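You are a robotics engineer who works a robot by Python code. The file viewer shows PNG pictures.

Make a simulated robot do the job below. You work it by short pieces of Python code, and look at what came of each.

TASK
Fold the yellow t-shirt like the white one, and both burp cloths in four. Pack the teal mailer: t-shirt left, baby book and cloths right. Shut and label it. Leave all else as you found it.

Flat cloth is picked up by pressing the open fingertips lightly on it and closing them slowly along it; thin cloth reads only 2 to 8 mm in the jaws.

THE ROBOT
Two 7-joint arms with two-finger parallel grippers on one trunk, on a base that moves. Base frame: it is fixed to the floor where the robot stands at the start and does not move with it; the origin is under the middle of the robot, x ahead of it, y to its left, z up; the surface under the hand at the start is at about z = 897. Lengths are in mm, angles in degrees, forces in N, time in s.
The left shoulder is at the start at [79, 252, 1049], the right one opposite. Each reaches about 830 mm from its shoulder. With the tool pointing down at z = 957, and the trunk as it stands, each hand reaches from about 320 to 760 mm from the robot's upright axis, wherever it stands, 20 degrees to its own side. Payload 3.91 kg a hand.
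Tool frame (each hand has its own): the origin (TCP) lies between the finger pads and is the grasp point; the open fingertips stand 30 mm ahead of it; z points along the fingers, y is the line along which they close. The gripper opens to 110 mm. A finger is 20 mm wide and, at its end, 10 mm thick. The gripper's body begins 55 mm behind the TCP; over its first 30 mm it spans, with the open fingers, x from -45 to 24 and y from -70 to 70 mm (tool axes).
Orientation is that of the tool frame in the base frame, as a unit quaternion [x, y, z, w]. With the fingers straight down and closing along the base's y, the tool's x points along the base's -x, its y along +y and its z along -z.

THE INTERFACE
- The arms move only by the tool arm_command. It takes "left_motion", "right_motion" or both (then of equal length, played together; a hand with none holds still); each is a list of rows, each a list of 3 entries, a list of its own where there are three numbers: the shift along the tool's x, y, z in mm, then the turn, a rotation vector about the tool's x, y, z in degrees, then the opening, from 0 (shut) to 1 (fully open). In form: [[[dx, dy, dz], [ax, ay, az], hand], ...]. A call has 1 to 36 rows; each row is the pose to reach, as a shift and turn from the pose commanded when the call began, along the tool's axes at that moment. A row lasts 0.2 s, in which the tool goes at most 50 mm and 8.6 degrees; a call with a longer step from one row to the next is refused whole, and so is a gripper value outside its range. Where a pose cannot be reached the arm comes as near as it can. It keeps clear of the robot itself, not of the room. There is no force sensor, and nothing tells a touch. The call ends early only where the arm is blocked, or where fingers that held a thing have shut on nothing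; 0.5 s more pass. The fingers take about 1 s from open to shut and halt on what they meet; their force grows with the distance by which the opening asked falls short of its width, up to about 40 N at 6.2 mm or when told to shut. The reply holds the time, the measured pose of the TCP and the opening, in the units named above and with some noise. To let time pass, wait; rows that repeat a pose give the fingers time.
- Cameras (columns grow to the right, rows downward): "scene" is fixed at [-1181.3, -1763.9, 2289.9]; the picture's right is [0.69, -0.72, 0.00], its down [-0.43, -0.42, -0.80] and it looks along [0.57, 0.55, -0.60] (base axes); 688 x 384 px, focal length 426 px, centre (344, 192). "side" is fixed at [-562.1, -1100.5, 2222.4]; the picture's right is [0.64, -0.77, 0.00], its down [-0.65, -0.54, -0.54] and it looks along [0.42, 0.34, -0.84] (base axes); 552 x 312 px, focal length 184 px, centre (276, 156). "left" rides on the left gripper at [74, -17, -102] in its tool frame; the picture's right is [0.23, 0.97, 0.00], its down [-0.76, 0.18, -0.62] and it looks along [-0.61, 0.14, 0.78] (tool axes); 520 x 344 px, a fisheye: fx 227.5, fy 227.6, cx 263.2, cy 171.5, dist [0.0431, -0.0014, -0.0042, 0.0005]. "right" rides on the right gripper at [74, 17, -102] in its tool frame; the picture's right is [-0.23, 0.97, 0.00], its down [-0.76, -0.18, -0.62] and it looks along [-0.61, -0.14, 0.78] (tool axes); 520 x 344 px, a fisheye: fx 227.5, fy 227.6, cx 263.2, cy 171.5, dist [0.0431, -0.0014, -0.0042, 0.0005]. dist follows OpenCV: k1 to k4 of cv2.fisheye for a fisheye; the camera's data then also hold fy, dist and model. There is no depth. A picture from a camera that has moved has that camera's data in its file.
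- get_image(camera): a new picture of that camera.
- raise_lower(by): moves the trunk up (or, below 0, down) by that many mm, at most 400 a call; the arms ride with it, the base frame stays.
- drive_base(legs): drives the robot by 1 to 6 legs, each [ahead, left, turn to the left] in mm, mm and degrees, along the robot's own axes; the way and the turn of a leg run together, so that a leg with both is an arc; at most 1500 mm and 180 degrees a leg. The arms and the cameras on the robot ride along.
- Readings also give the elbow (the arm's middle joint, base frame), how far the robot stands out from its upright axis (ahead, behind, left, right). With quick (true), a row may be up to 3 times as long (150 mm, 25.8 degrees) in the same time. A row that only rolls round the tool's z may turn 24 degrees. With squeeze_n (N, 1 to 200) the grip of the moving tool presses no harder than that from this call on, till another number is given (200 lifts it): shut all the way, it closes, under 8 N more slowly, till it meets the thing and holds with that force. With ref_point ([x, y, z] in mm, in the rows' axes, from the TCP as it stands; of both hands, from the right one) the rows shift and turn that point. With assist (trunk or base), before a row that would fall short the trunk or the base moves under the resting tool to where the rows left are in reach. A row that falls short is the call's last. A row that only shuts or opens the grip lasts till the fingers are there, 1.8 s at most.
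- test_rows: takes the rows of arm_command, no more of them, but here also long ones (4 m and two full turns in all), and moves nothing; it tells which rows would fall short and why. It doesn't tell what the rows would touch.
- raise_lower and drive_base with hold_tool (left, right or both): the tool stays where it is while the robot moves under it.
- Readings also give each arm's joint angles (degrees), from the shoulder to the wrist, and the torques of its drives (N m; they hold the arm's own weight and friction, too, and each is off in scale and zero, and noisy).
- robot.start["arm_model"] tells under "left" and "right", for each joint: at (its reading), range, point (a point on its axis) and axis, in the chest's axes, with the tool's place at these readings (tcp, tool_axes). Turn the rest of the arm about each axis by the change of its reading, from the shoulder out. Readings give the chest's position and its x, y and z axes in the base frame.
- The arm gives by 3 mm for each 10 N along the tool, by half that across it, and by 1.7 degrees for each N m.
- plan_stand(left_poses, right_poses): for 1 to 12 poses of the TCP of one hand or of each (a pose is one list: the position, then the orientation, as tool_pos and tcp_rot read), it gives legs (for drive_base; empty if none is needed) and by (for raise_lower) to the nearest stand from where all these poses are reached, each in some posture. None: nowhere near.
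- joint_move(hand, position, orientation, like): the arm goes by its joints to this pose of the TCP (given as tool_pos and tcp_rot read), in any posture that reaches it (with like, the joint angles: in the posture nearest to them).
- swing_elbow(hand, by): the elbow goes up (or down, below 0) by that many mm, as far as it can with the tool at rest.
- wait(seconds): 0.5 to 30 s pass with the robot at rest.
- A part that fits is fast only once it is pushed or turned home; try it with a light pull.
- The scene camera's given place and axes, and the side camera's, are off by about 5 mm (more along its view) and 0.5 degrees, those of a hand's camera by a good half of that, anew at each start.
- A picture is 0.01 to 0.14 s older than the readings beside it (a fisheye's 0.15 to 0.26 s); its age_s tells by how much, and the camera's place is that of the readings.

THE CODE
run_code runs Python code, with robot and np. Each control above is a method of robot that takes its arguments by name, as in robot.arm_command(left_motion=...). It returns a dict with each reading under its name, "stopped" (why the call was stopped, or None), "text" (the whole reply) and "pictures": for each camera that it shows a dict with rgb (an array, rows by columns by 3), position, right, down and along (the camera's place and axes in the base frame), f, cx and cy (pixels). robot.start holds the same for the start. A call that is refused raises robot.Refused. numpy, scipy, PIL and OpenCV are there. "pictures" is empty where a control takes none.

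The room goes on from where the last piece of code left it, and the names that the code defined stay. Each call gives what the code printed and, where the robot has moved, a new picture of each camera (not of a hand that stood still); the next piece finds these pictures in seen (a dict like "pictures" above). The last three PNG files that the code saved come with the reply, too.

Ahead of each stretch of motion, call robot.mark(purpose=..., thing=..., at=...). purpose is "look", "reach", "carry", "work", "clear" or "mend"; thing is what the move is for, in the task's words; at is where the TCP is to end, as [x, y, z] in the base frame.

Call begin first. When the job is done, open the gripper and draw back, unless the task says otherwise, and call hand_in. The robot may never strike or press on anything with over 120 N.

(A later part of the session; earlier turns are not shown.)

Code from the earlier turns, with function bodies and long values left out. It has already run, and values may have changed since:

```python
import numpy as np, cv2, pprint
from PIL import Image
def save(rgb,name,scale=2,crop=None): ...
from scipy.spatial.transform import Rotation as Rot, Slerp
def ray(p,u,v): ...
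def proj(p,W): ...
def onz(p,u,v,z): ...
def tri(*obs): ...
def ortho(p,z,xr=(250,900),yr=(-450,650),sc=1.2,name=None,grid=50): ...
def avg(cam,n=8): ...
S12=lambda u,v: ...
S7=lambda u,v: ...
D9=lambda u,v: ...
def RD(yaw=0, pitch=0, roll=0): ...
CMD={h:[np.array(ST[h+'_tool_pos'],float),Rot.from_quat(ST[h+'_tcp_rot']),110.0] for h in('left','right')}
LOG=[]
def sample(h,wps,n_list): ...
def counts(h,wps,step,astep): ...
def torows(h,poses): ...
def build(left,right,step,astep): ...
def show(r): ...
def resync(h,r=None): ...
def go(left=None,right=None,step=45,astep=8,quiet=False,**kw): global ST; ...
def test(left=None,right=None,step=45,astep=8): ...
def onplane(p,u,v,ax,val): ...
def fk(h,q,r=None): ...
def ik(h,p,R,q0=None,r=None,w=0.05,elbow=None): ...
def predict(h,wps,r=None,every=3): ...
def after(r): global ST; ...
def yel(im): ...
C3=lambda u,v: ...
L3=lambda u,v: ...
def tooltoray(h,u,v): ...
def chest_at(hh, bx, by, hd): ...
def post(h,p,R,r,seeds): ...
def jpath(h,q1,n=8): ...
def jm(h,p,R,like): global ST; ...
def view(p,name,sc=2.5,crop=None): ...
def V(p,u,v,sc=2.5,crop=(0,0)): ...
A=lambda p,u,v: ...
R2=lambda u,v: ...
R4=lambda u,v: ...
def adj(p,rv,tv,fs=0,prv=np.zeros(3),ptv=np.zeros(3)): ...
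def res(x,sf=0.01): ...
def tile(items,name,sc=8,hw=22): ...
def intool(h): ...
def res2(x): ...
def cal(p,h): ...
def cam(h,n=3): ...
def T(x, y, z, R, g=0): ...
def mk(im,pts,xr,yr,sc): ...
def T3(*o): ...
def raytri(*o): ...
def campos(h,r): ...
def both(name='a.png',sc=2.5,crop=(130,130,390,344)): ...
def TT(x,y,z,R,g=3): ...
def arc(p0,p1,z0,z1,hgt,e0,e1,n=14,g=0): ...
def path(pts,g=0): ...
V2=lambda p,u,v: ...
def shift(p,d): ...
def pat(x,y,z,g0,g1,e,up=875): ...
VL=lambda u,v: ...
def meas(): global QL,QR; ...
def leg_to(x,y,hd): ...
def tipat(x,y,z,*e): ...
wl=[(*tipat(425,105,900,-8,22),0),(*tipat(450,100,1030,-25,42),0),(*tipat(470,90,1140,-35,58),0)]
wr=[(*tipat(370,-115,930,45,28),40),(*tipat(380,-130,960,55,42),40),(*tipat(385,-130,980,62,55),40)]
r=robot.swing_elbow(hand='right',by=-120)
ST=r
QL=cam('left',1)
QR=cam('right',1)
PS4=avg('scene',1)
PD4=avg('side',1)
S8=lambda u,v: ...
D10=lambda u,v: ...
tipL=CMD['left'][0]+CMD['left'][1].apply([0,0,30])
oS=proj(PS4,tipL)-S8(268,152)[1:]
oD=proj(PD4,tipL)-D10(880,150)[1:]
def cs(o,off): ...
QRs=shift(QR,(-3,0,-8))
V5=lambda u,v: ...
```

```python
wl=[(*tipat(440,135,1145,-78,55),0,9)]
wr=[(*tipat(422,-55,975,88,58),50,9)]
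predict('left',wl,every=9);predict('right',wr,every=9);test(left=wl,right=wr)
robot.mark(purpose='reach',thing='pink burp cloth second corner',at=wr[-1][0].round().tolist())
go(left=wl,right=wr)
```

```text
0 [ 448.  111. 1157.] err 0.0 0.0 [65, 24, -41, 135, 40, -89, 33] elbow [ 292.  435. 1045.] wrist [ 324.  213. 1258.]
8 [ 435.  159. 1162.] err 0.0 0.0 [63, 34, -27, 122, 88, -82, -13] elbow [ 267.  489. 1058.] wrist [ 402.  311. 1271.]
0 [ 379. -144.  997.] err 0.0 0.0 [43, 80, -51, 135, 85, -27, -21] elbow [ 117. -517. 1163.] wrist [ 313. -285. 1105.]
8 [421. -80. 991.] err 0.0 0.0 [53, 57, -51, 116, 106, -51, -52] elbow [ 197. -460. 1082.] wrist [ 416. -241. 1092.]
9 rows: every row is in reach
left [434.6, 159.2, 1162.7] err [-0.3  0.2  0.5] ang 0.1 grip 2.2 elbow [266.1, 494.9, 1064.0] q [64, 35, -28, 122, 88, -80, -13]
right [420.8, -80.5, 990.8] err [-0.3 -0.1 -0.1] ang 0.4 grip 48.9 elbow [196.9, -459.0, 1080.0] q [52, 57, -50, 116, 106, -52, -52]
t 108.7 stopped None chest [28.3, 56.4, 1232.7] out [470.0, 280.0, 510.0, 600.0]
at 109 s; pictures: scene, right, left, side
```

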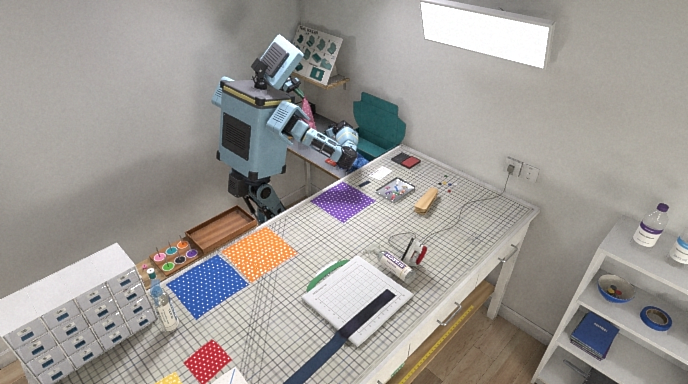

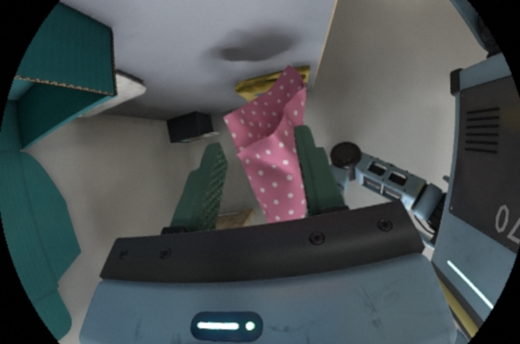

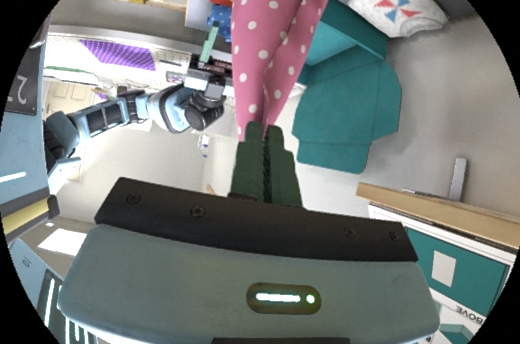

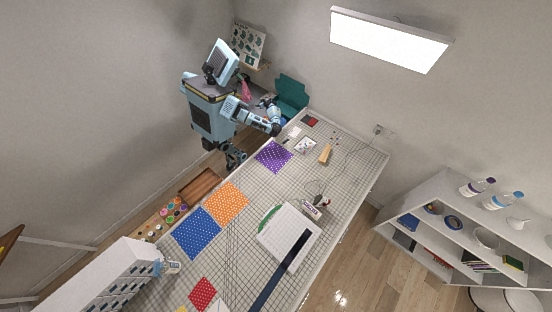

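```python
def fixed(name='c.png'):
    global PS4,PD4
    PS4=avg('scene',1);PD4=avg('side',1)
    Image.fromarray(np.hstack([cv2.resize(PS4['rgb'][80:180,280:360],None,fx=8,fy=8,interpolation=cv2.INTER_CUBIC),cv2.resize(PD4['rgb'][65:145,225:295],None,fx=10,fy=10,interpolation=cv2.INTER_CUBIC)])).save(name)
QL=cam('left',1);QR=cam('right',1);view(QL,'a.png',2);view(QR,'b.png',4,(160,110,380,344));fixed();print(QR['position'])
```

```text
[ 396.74472031 -204.67974016  976.60847507]
at 110 s; pictures: a.png, b.png, c.png
```

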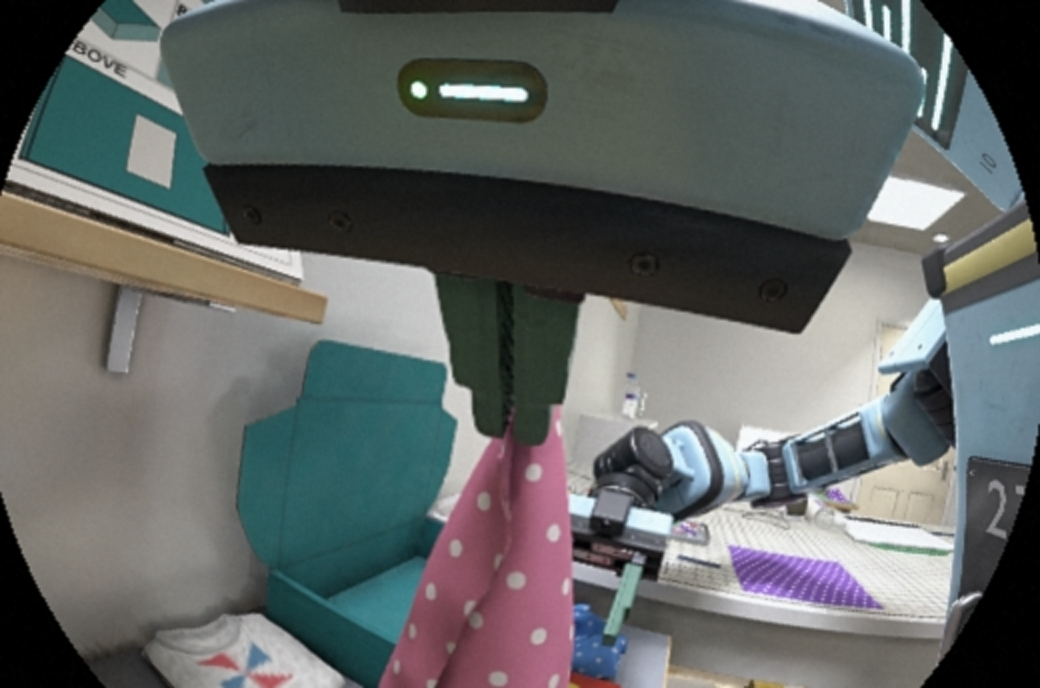

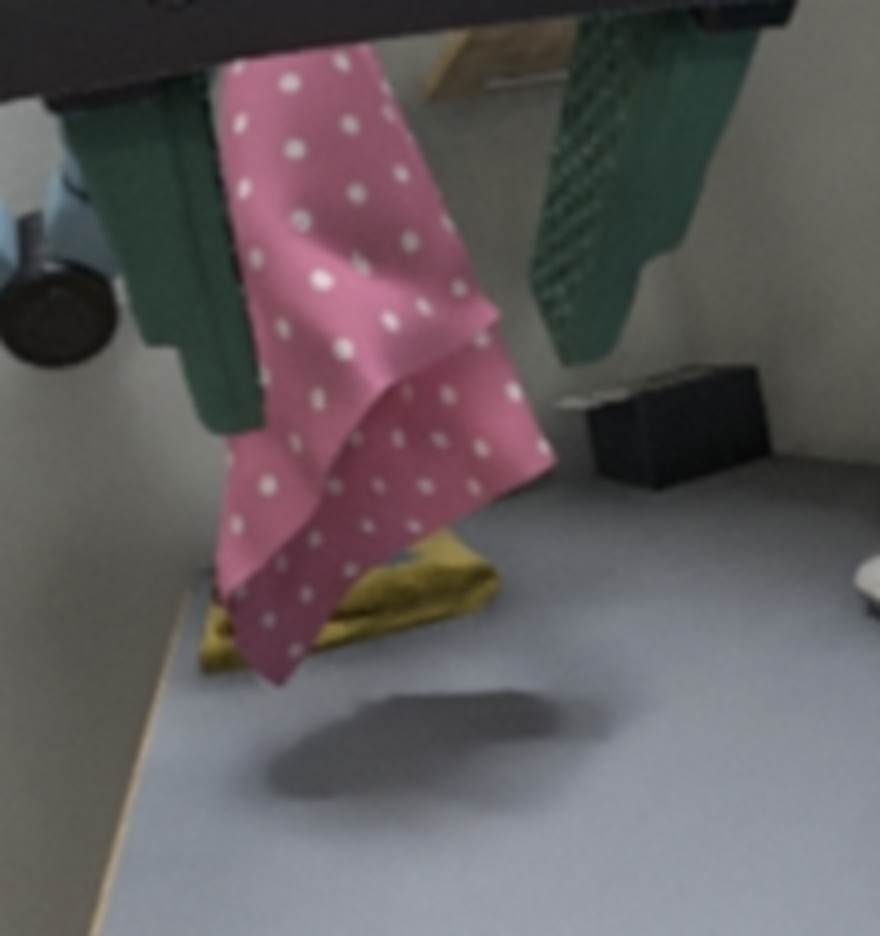

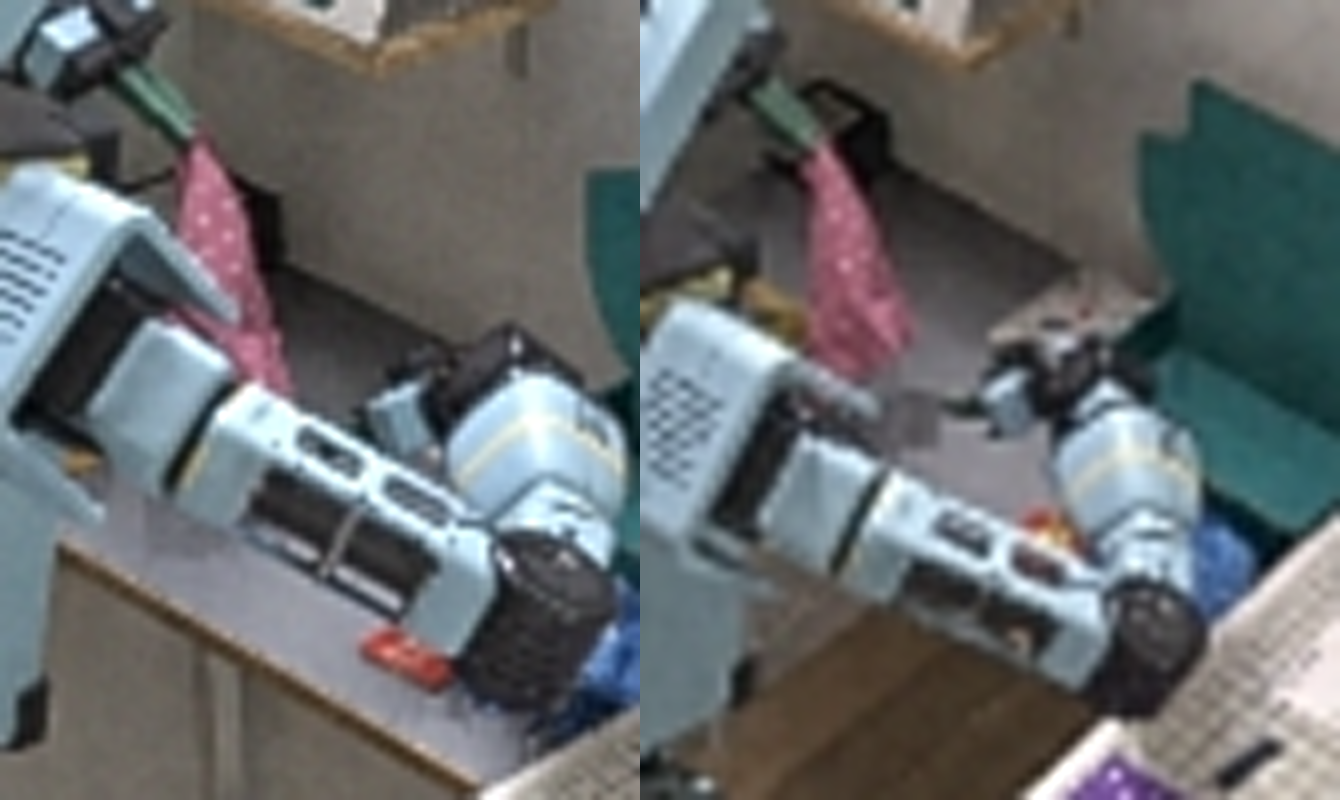

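```python
robot.mark(purpose='work',thing='pink burp cloth: hold up, elbow off the wall',at=CMD['left'][0].round().tolist())
print(ST['left_joint torques'])
r=robot.swing_elbow(hand='left',by=-70);ST=r;show(r);print(ST['left_joint torques'])
tipL=CMD['left'][0]+CMD['left'][1].apply([0,0,30])
def onsphere(o,c,rad):
    p,u,v=o; d=ray(p,u,v); w=p['position']-c; b=w@d; disc=b*b-(w@w-rad**2)
    return [(p['position']+d*(-b+s*np.sqrt(max(disc,0)))).round() for s in(-1,1)]
QR=cam('right',1);view(QR,'b.png',6,(200,130,340,300));fixed()
```

```text
[14.69, 1.68, 5.31, 1.89, 0.23, 0.79, -0.06]
left [434.6, 158.7, 1162.8] err [-0.3 -0.3  0.6] ang 0.1 grip 2.2 elbow [274.9, 368.9, 997.0] q [55, 10, -8, 122, 74, -108, -17]
right [420.7, -80.7, 991.0] err [-0.4 -0.3  0.1] ang 0.2 grip 48.9 elbow [197.0, -459.1, 1080.9] q [52, 57, -50, 116, 106, -52, -52]
t 111.2 stopped None chest [28.0, 56.5, 1233.0] out [470.0, 280.0, 360.0, 600.0]
[14.15, 0.41, 1.71, 2.98, 0.3, 0.92, -0.11]
at 111 s; pictures: scene, side, b.png, c.png
```

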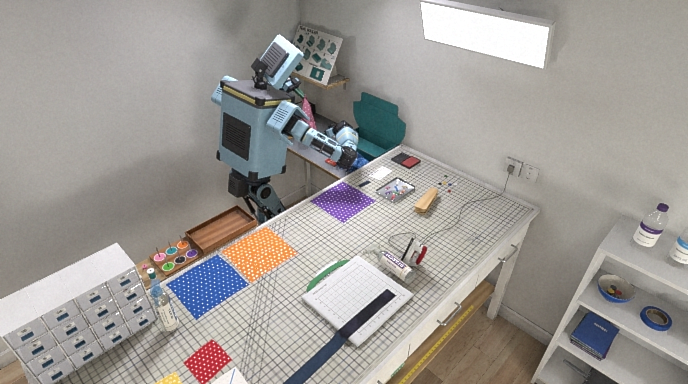

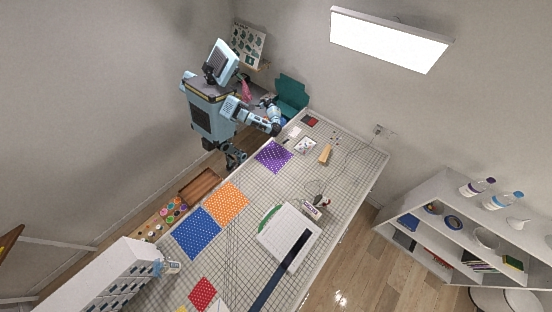

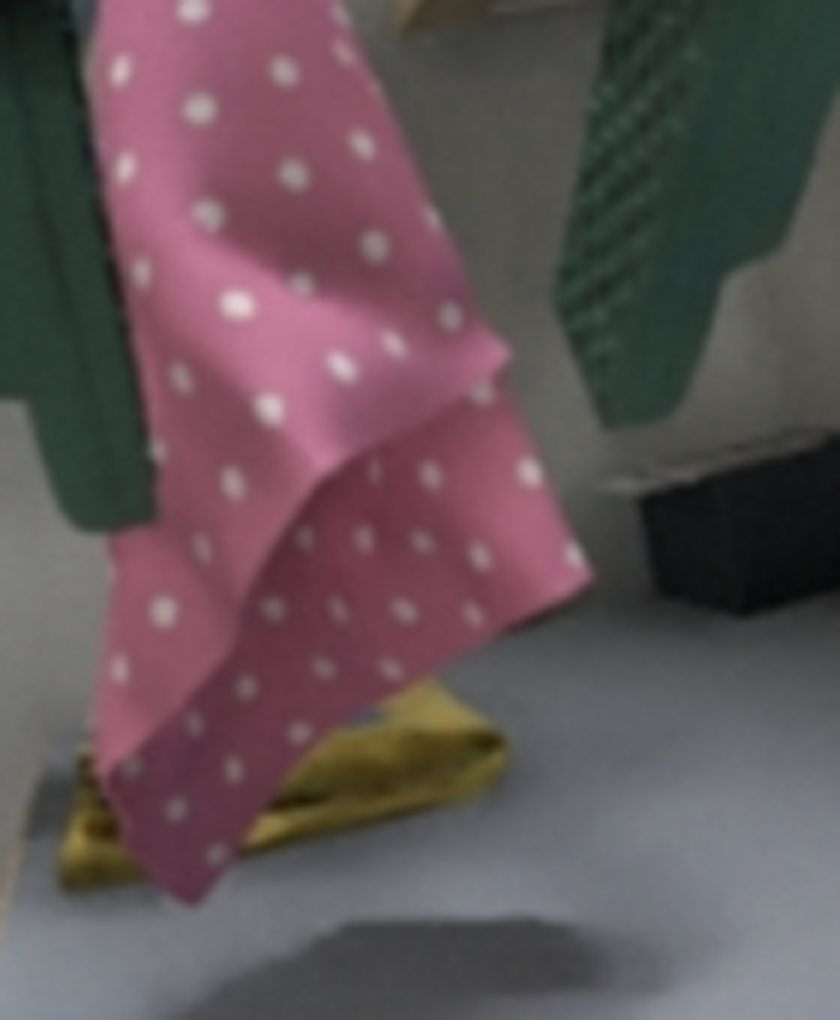

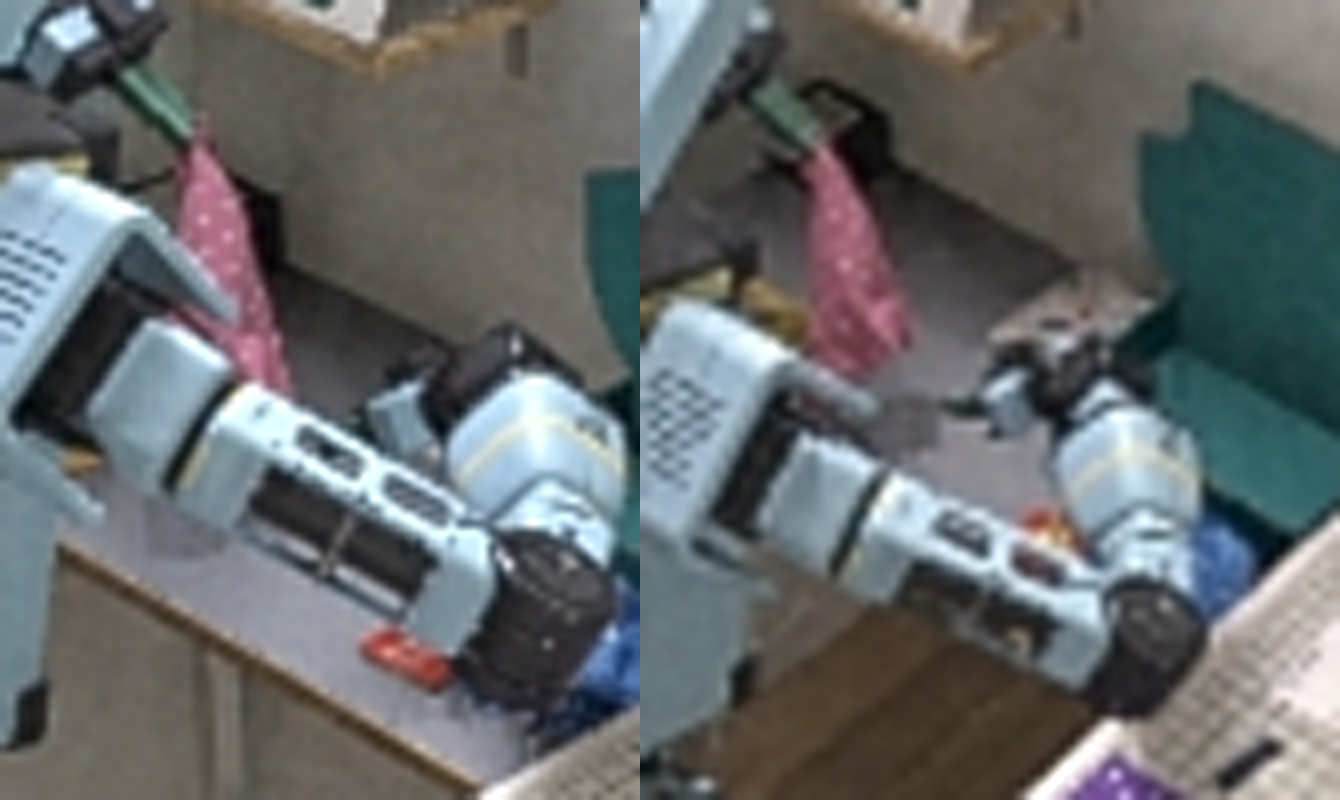

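```python
QRs=shift(QR,(-3,0,-8)); V6=lambda u,v:V(QRs,u,v,6,(200,130))
oD=proj(PD4,tipL)-D10(818,140)[1:];print(oD)
for a in [(512,353),(595,577),(320,470)]:
    print(a,onsphere(V6(*a),tipL,211))
    for b in [(917,325),(906,352),(880,350)]: print('   ',b,tri(V6(*a),cs(D10(*b),oD)))
QRa=QR
```

```text
[0.45671213 0.10842868]
(512, 353) [array([462.,  21., 969.]), array([521., 219., 969.])]
    (917, 325) (array([462.7,  46.5, 965.7]), [7.1, 7.1])
    (906, 352) (array([446.4,  33.9, 960. ]), [20.3, 20.3])
    (880, 350) (array([445.6,  60.7, 956.3]), [29.6, 29.6])
(595, 577) [array([487.,  78., 917.]), array([487.,  78., 917.])]
    (917, 325) (array([492.7,  90.5, 915.8]), [1.4, 1.4])
    (906, 352) (array([475.5,  77.7, 911.6]), [12.8, 12.8])
    (880, 350) (array([478.7, 112. , 901.7]), [21.6, 21.6])
(320, 470) [array([428.,  44., 955.]), array([450., 204., 946.])]
    (917, 325) (array([439.1,  42. , 962.8]), [13.6, 13.6])
    (906, 352) (array([426.6,  35.9, 955. ]), [0.6, 0.6])
    (880, 350) (array([425. ,  66.4, 949.4]), [7.6, 7.6])
at 111 s; pictures: none, as the robot has not moved
```

```python
wr=[(*tipat(462,-22,985,102,58),50)]
robot.mark(purpose='reach',thing='pink burp cloth second corner',at=wr[-1][0].round().tolist())
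go(right=wr)
QR=cam('right',1);view(QR,'b.png',6,(180,130,350,320));print(QR['position'])
```

```text
left [434.6, 158.5, 1162.8] err [-0.3 -0.5  0.6] ang 0.1 grip 2.2 elbow [274.9, 368.9, 997.0] q [55, 10, -8, 122, 74, -108, -17]
right [466.5, -46.8, 1000.9] err [-0.8  0.1  0. ] ang 0.4 grip 48.9 elbow [263.9, -397.9, 1066.0] q [63, 43, -52, 98, 111, -69, -63]
t 112.1 stopped None chest [28.0, 56.4, 1233.0] out [530.0, 280.0, 360.0, 540.0]
[ 472.9109187  -173.67989714  987.48490205]
at 112 s; pictures: scene, right, side, b.png
```

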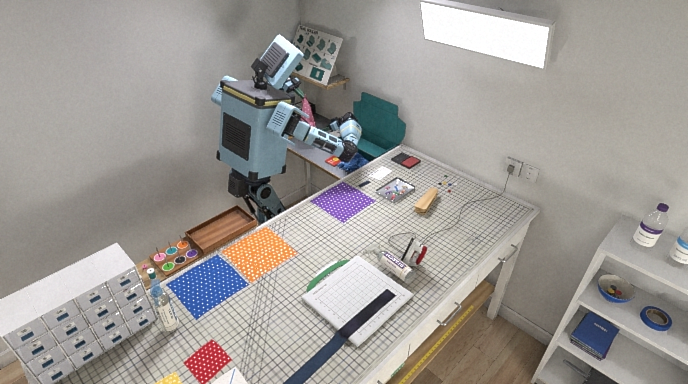

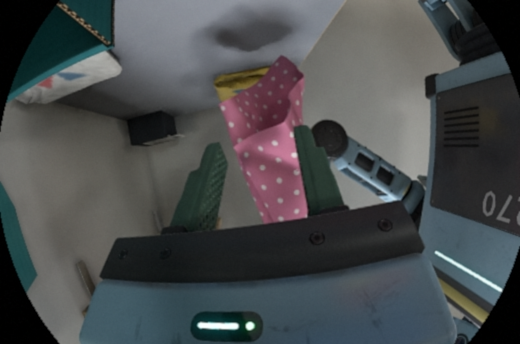

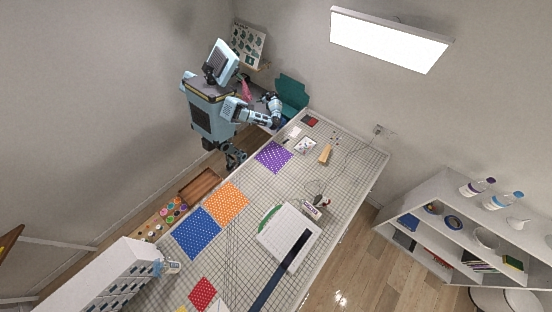

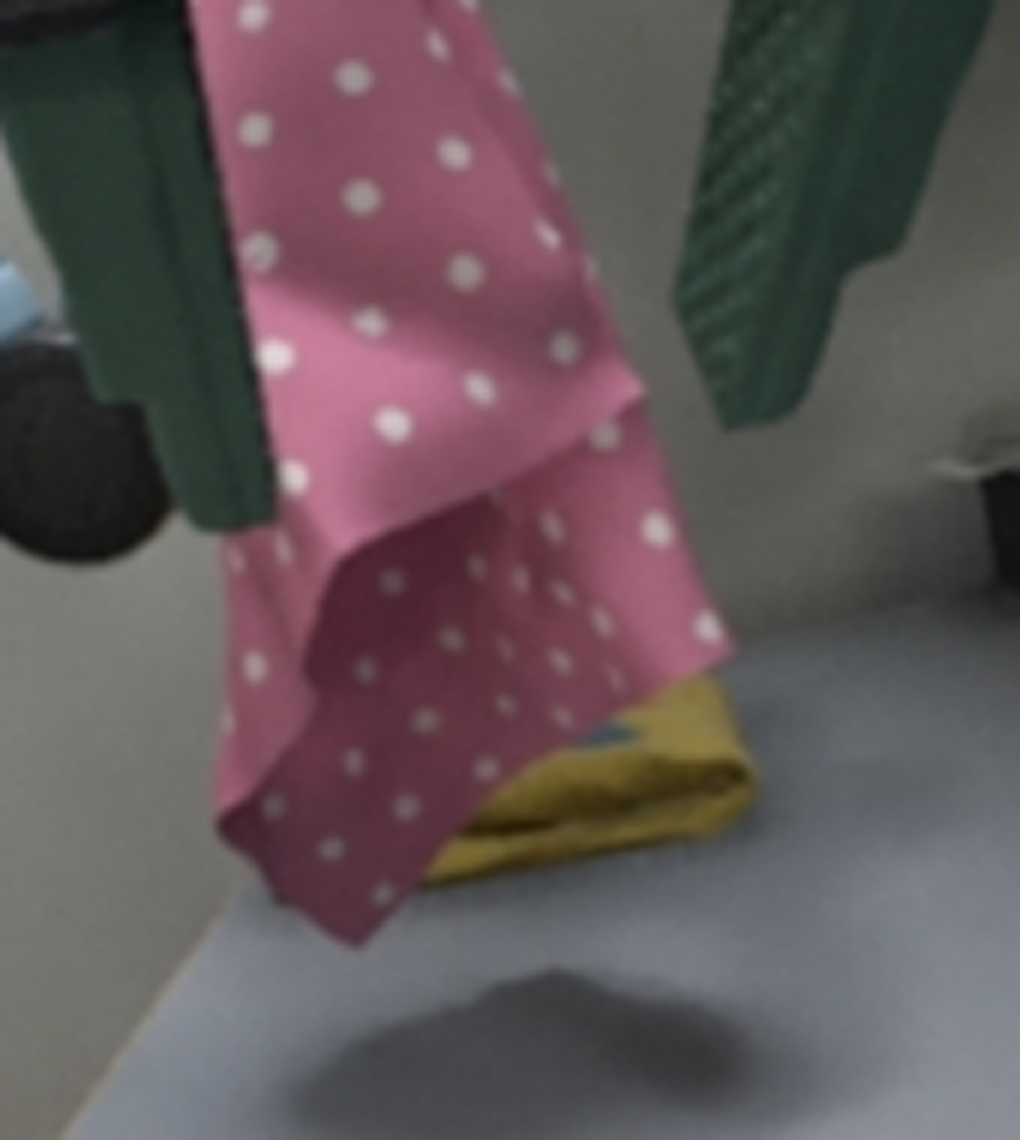

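```python
Va=lambda u,v:V(QRa,u,v,6,(200,130)); Vb=lambda u,v:V(QR,u,v,6,(180,130))
M=[('B',(512,353),(643,389)),('D',(595,577),(735,656)),('C',(195,908),(359,947)),('bulge',(320,470),(340,555)),('d1',(450,318),(564,347)),('d2',(392,345),(479,388)),('d3',(342,367),(393,425)),('d4',(268,408),(292,476)),('d5',(235,305),(273,357)),('d6',(375,245),(464,272)),('d7',(300,283),(372,322)),('d8',(293,175),(361,198)),('d9',(362,144),(454,153)),('e1',(434,216),(547,235)),('low',(103,770),(218,826))]
for n,a,b in M: print(n,tri(Va(*a),Vb(*b)))
```

```text
B (array([486.7,  95. , 978.2]), [1.3, 1.3])
D (array([494.5,  91.2, 923.8]), [0.8, 0.8])
C (array([389.5, 174.9, 840.9]), [1.3, 1.3])
bulge (array([431.2,  44.2, 963.3]), [0.5, 0.5])
d1 (array([473.1,  91.3, 989. ]), [1.6, 1.6])
d2 (array([456.2,  78.6, 984.8]), [1.2, 1.2])
d3 (array([441.6,  60.1, 981.7]), [0.9, 0.9])
d4 (array([424.6,  50.2, 976.7]), [0.9, 0.9])
d5 (array([423.2,  59.4, 997.4]), [0.7, 0.7])
d6 (array([ 457.4,   80.8, 1006.7]), [1.2, 1.2])
d7 (array([ 439.1,   76.4, 1000.8]), [0.8, 0.8])
d8 (array([ 441.7,   73.7, 1023.3]), [1.0, 1.0])
d9 (array([ 459.6,   83.4, 1029.4]), [1.3, 1.3])
e1 (array([ 474. ,   90.2, 1011.5]), [1.0, 1.0])
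low (array([376.7, 119.3, 898.5]), [0.2, 0.2])
at 112 s; pictures: none, as the robot has not moved
```

```python
M=[('D',(595,577),(735,656)),('f1',(574,553),(709,628)),('f2',(530,470),(657,529)),('f3',(483,392),(604,433)),('f4',(481,555),(602,622)),('f5',(431,473),(553,526)),('f6',(473,613),(617,678)),('f7',(403,608),(561,659)),('f8',(422,541),(564,593)),('f9',(390,668),(563,715))]
for n,a,b in M: print(n,tri(Va(*a),Vb(*b)))
```

```text
D (array([494.5,  91.2, 923.8]), [0.8, 0.8])
f1 (array([490.4,  90.4, 930.5]), [0.8, 0.8])
f2 (array([484. ,  90.5, 951.4]), [1.0, 1.0])
f3 (array([477.5,  92.9, 971.2]), [1.5, 1.5])
f4 (array([470.2,  95.1, 934.6]), [1.1, 1.1])
f5 (array([464. , 101.5, 954.7]), [1.0, 1.0])
f6 (array([470.9, 117. , 917.9]), [0.9, 0.9])
f7 (array([458.7, 141.9, 918.8]), [1.0, 1.0])
f8 (array([463. , 121.8, 937.4]), [1.0, 1.0])
f9 (array([455.7, 163. , 899.9]), [1.1, 1.1])
at 112 s; pictures: none, as the robot has not moved
```

```python
wr=[(*tipat(513,55,957,126,55),44),(*tipat(476,110,918,128,55),44,4)]
predict('right',wr,every=3);test(right=wr)
robot.mark(purpose='reach',thing='pink burp cloth second corner',at=wr[-1][0].round().tolist())
go(right=wr)
QR=cam('right',1);view(QR,'b.png',5,(160,130,360,320))
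```

```text
0 [482. -26. 994.] err 0.0 0.0 [66, 36, -54, 90, 112, -75, -69] elbow [ 289. -366. 1064.] wrist [ 532. -178. 1097.]
3 [527.  35. 974.] err 0.0 0.0 [77, 15, -60, 56, 111, -92, -89] elbow [ 353. -247. 1089.] wrist [ 619.  -91. 1083.]
6 [500.  77. 945.] err 0.0 0.0 [74, 11, -62, 58, 109, -88, -88] elbow [ 346. -229. 1070.] wrist [ 595.  -47. 1054.]
7 [491.  91. 935.] err 0.0 0.0 [73, 10, -63, 59, 108, -86, -88] elbow [ 344. -221. 1065.] wrist [ 587.  -32. 1044.]
8 rows: every row is in reach
left [435.2, 159.0, 1162.6] err [ 0.3 -0.   0.4] ang 0.1 grip 2.2 elbow [274.9, 368.9, 997.0] q [55, 10, -8, 122, 74, -108, -17]
right [490.4, 91.5, 935.8] err [-0.7  0.9  0.6] ang 0.3 grip 42.8 elbow [343.2, -220.2, 1063.0] q [73, 10, -62, 59, 108, -87, -88]
t 115.0 stopped None chest [28.2, 56.6, 1232.9] out [630.0, 280.0, 360.0, 360.0]
at 115 s; pictures: scene, right, side, b.png
```

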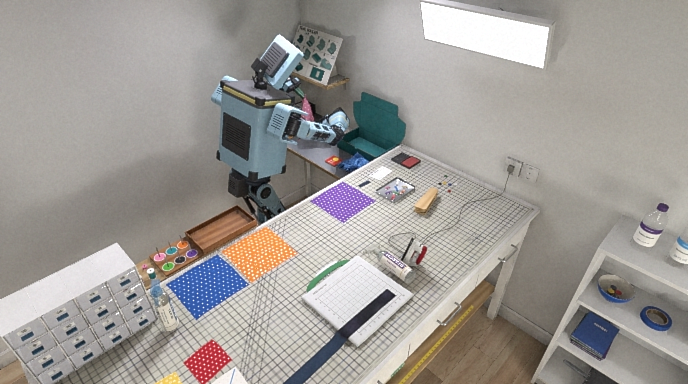

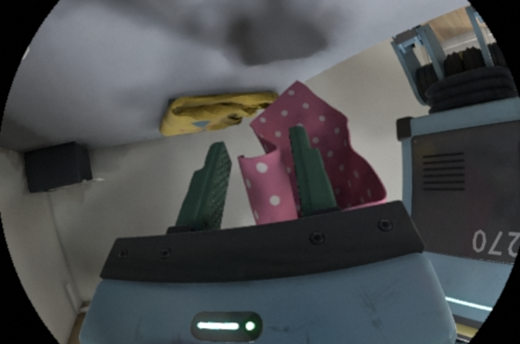

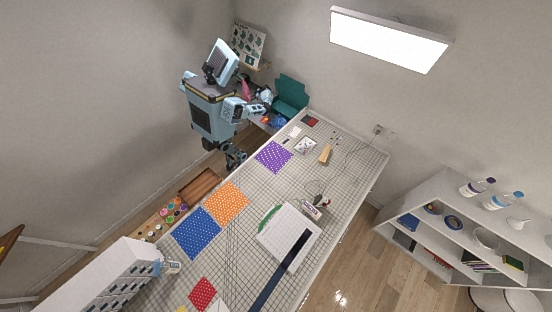

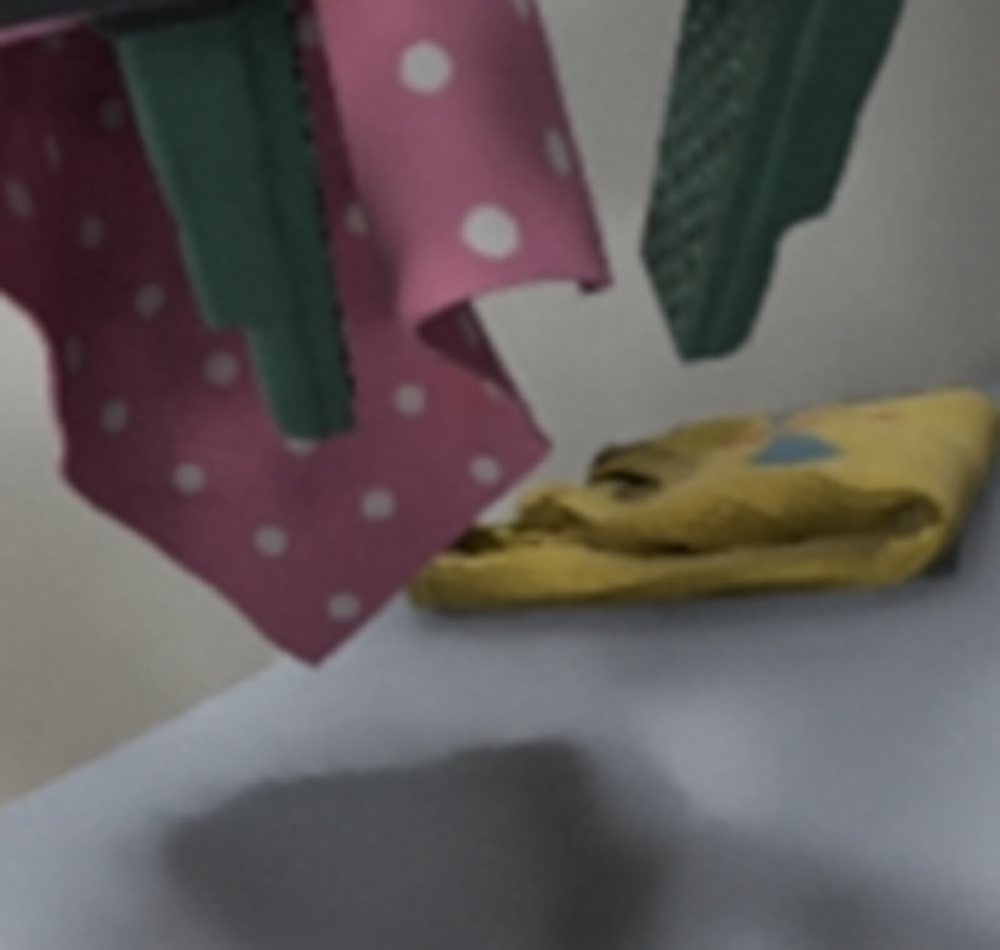

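```python
QRb=cal(LOG[-2]['pictures']['right'],'right') if 'right' in LOG[-2]['pictures'] else None
Vc=lambda u,v:V(QR,u,v,5,(160,130))
def tool(h,X): return CMD[h][1].inv().apply(np.array(X)-CMD[h][0]).round(1)
for n,a,b in [('D',(595,577),(610,285)),('f1',(574,553),(558,152)),('f4',(481,555),(358,217)),('f1b',(574,553),(492,231)),('f2',(530,470),(425,67)),('f2b',(530,470),(492,231))]:
    X,e=tri(Va(*a),Vc(*b)); print(n,X,e,tool('right',X))
```

```text
D [498.3 101.5 922.1] [1.0, 1.0] [  8.4 -12.3  10.9]
f1 [494.8  98.1 934. ] [5.7, 5.7] [-1.1 -7.5  3.7]
f4 [470.3  93.1 935.3] [1.5, 1.5] [-8.5 14.9 12. ]
f1b [490.6  89.7 930.7] [0.9, 0.9] [3.9 1.  2.2]
f2 [484.8  91.4 951.2] [0.9, 0.9] [-15.7   4.5  -5.5]
f2b [486.1 100.8 940.7] [8.8, 8.8] [-10.9  -2.3   5.9]
at 115 s; pictures: none, as the robot has not moved
```

```python
robot.mark(purpose='work',thing='pink burp cloth: take second corner',at=CMD['right'][0].round().tolist())
go(right=[(None,None,0,4)])
wl=[(*tipat(445,185,1110,-70,48),0),(*tipat(450,212,1065,-60,42),0)]
wr=[(*tipat(470,55,985,105,50),0),(*tipat(450,2,1073,70,42),0)]
predict('left',wl,every=3);predict('right',wr,every=3);test(left=wl,right=wr)
```

```text
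left [435.2, 158.8, 1162.5] err [ 0.3 -0.2  0.3] ang 0.1 grip 2.2 elbow [274.9, 368.9, 997.0] q [55, 10, -8, 122, 74, -108, -17]
right [490.6, 90.6, 935.7] err [-0.5 -0.   0.5] ang 0.3 grip 2.9 elbow [343.2, -220.2, 1063.0] q [73, 10, -62, 59, 108, -87, -88]
t 121.7 stopped None chest [28.2, 56.3, 1232.9] out [630.0, 280.0, 360.0, 370.0]
0 [ 436.  182. 1146.] err 0.0 0.0 [53, 13, -7, 124, 73, -110, -16] elbow [265. 387. 992.] wrist [ 395.  326. 1264.]
3 [ 440.  229. 1087.] err 0.0 0.0 [46, 20, -7, 128, 62, -110, -13] elbow [225. 421. 972.] wrist [ 376.  339. 1228.]
0 [486.  71. 958.] err 0.0 0.0 [71, 18, -61, 73, 106, -81, -76] elbow [ 334. -266. 1060.] wrist [ 563.  -60. 1072.]
3 [ 469.   23. 1022.] err 0.0 0.0 [71, 34, -58, 102, 96, -69, -42] elbow [ 306. -355. 1078.] wrist [ 490. -118. 1149.]
6 [ 450.   -7. 1077.] err 0.0 0.0 [74, 42, -56, 120, 82, -68, -7] elbow [ 293. -395. 1109.] wrist [ 421. -135. 1215.]
7 [ 443.  -17. 1095.] err 0.0 0.0 [76, 44, -55, 125, 78, -71, 4] elbow [ 293. -402. 1120.] wrist [ 400. -136. 1237.]
8 rows: every row is in reach
at 122 s; pictures: scene, right, side
```

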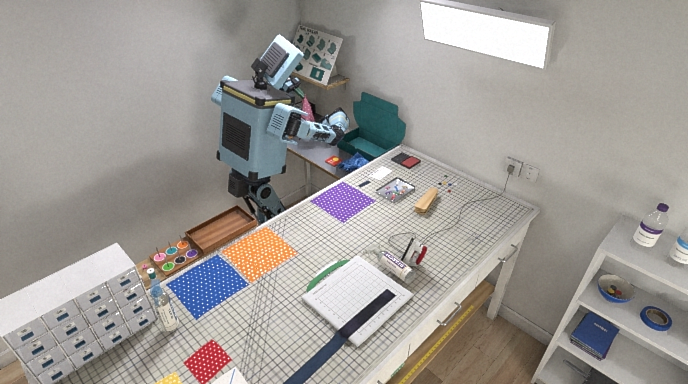

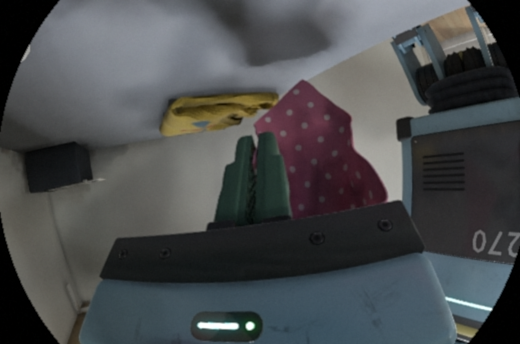

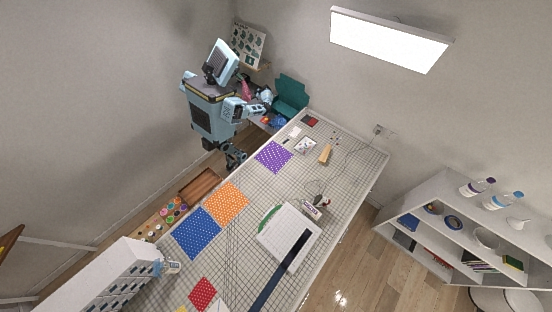

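```python
wr=[(*tipat(470,58,975,105,50),0),(*tipat(450,20,1052,70,42),0)]
robot.mark(purpose='work',thing='pink burp cloth: spread between the hands',at=wr[-1][0].round().tolist())
go(left=wl,right=wr,step=30,astep=6)
```

```text
left [439.5, 229.3, 1087.2] err [-0.5 -0.1 -0.1] ang 0.3 grip 2.4 elbow [216.9, 488.1, 1009.0] q [48, 33, -16, 128, 70, -96, -7]
right [443.1, 0.4, 1074.0] err [-0.  -0.7 -0.3] ang 0.4 grip 2.9 elbow [298.1, -396.1, 1121.9] q [78, 43, -61, 124, 74, -66, 6]
t 124.2 stopped None chest [27.4, 55.9, 1233.7] out [470.0, 280.0, 500.0, 540.0]
at 124 s; pictures: scene, right, left, side
```

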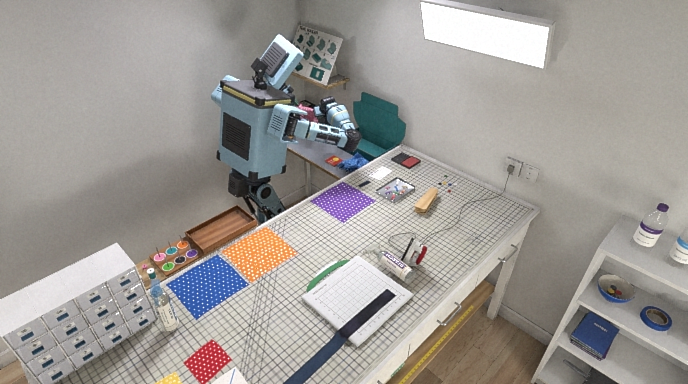

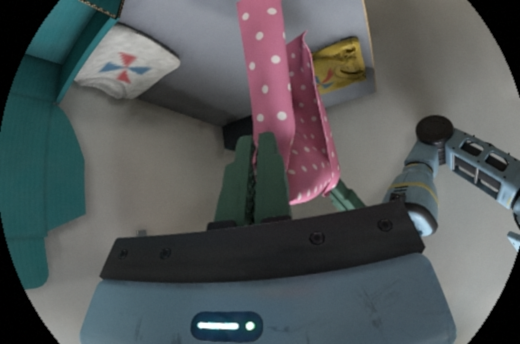

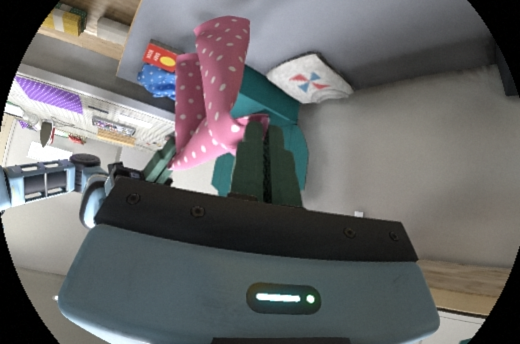

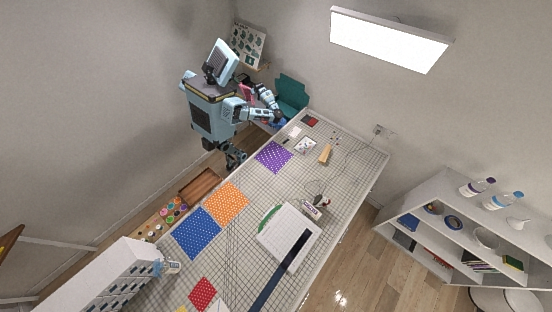

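```python
QL=cam('left',1);QR=cam('right',1);view(QL,'a.png',2.2);view(QR,'b.png',2.2);fixed()
```

```text
at 126 s; pictures: a.png, b.png, c.png
```

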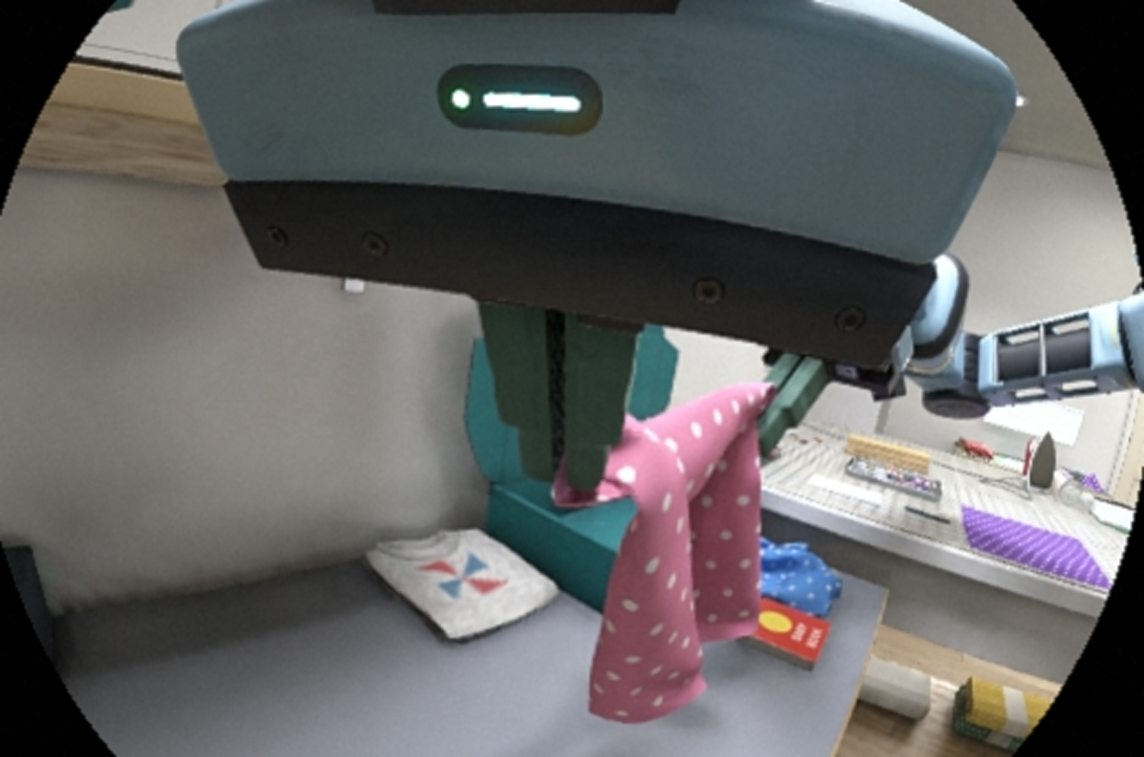

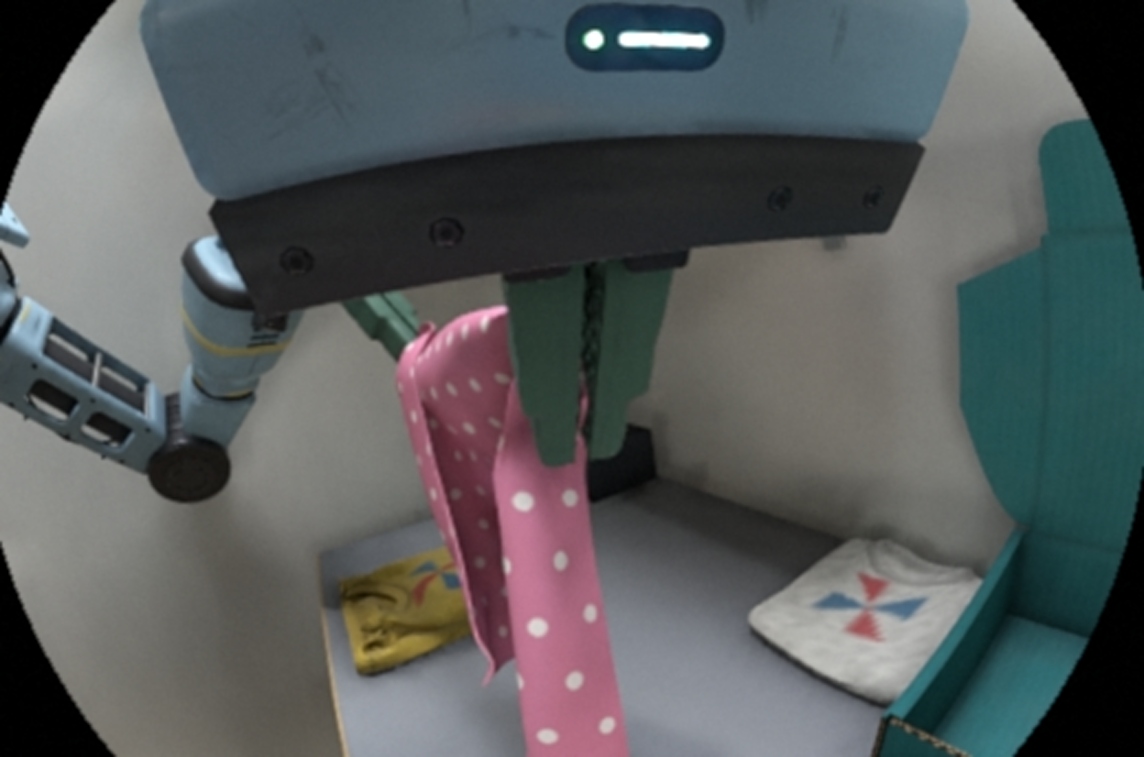

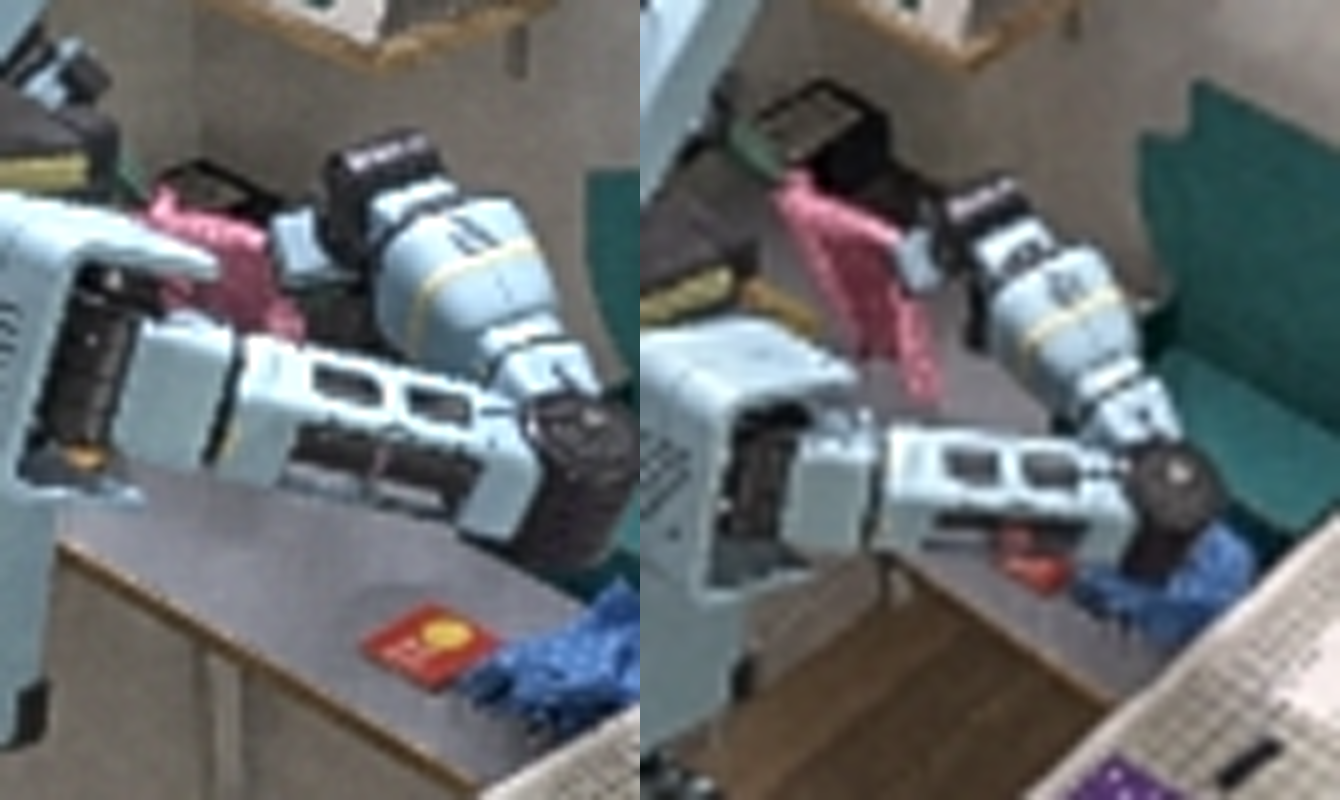

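```python
def RT(yaw,tilt=0,az=0):
    a=np.radians(az); return Rot.from_rotvec(np.radians(tilt)*np.array([np.sin(a),-np.cos(a),0]))*RD(yaw)
print(RT(0,30,0).apply([0,0,1]), np.degrees((RT(-60,42,-60).inv()*RD(-60,42)).magnitude()))
def tp(x,y,z,R): return (np.array([x,y,z],float)-R.apply([0,0,30]),R)
wl=[(*tp(480,215,1062,RT(-100,50,-25)),0),(*tp(505,222,1060,RT(-175,50,-8)),0)]
wr=[((472,0,1074),RT(65,43,50),0),((492,-10,1070),RT(60,45,25),0)]
predict('left',wl,every=4);predict('right',wr,every=4);test(left=wl,right=wr)
```

```text
[ 0.5        0.        -0.8660254] 6.977313515498914e-15
0 [ 442.  229. 1087.] err 0.0 0.0 [49, 34, -19, 129, 66, -96, -11] elbow [ 219.  491. 1013.] wrist [ 371.  331. 1230.]
4 [ 452.  226. 1084.] err 0.0 0.0 [52, 38, -28, 134, 51, -92, -27] elbow [ 220.  506. 1027.] wrist [ 346.  302. 1222.]
8 [ 461.  225. 1081.] err 0.0 0.0 [54, 42, -37, 137, 38, -87, -45] elbow [ 220.  520. 1042.] wrist [ 330.  283. 1205.]
12 [ 470.  225. 1080.] err 0.0 0.0 [63, 44, -47, 135, 37, -89, -68] elbow [ 240.  526. 1073.] wrist [ 336.  267. 1209.]
16 [ 478.  225. 1080.] err 0.0 0.0 [71, 45, -57, 134, 33, -89, -91] elbow [ 256.  529. 1099.] wrist [ 338.  252. 1206.]
18 [ 482.  225. 1079.] err 0.0 0.0 [74, 45, -62, 134, 31, -89, -102] elbow [ 261.  530. 1111.] wrist [ 338.  246. 1201.]
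0 [4.580e+02 1.000e+00 1.074e+03] err 0.0 0.0 [79, 41, -62, 124, 66, -68, 11] elbow [ 303. -390. 1123.] wrist [ 394. -110. 1215.]
4 [ 492.  -10. 1070.] err 0.0 0.0 [81, 36, -69, 126, 39, -83, 23] elbow [ 324. -361. 1125.] wrist [ 370.  -67. 1204.]
19 rows: every row is in reach
at 126 s; pictures: scene, side
```

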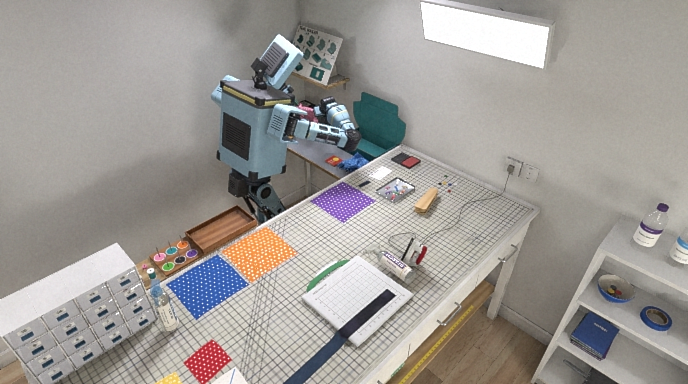

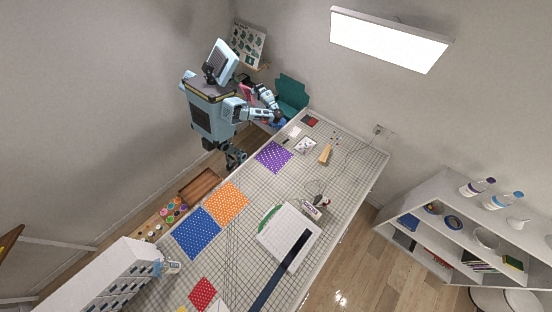

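```python
robot.mark(purpose='work',thing='pink burp cloth: room for the left elbow',at=CMD['left'][0].round().tolist())
after(robot.drive_base(legs=[leg_to(18,-24,0)],hold_tool='both'))
predict('left',wl,every=4);predict('right',wr,every=4)
```

```text
left [441.1, 228.9, 1087.1] err [0. 0. 0.] ang 0.0 grip 2.4 elbow [180.8, 450.0, 1018.0] q [40, 42, -2, 125, 79, -96, -16]
right [443.3, 1.5, 1073.7] err [0. 0. 0.] ang 0.0 grip 2.9 elbow [337.2, -404.2, 1117.0] q [82, 27, -66, 117, 67, -69, 13]
t 128.6 stopped None chest [28.6, -24.9, 1233.0] out [470.0, 280.0, 550.0, 450.0]
[[0.9663, 0.0004, -0.2576], [-0.0006, 1.0, -0.0005], [0.2576, 0.0007, 0.9663]] [-481.0, 33.0] [17.5, -26.7, -0.2]
0 [ 443.  228. 1086.] err 0.0 0.0 [41, 43, -4, 127, 76, -95, -21] elbow [ 181.  453. 1021.] wrist [ 372.  331. 1230.]
4 [ 452.  226. 1083.] err 0.0 0.0 [39, 47, -9, 134, 62, -88, -38] elbow [ 170.  466. 1029.] wrist [ 346.  302. 1222.]
8 [ 461.  225. 1081.] err 0.0 0.0 [38, 51, -15, 138, 49, -80, -57] elbow [ 159.  480. 1040.] wrist [ 330.  283. 1205.]
12 [ 470.  225. 1080.] err 0.0 0.0 [46, 54, -25, 137, 45, -82, -79] elbow [ 177.  490. 1067.] wrist [ 336.  267. 1209.]
16 [ 478.  225. 1080.] err 0.0 0.0 [53, 56, -35, 137, 40, -82, -103] elbow [ 190.  495. 1087.] wrist [ 338.  252. 1206.]
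18 [ 482.  225. 1079.] err 0.0 0.0 [56, 57, -40, 137, 36, -82, -114] elbow [ 194.  497. 1095.] wrist [ 338.  246. 1201.]
0 [4.580e+02 1.000e+00 1.074e+03] err 0.0 0.0 [83, 26, -68, 117, 59, -71, 18] elbow [ 340. -398. 1120.] wrist [ 394. -109. 1215.]
4 [ 492.  -10. 1070.] err 0.0 0.0 [87, 21, -76, 117, 37, -85, 29] elbow [ 356. -367. 1134.] wrist [ 370.  -67. 1204.]
at 129 s; pictures: scene, side
```

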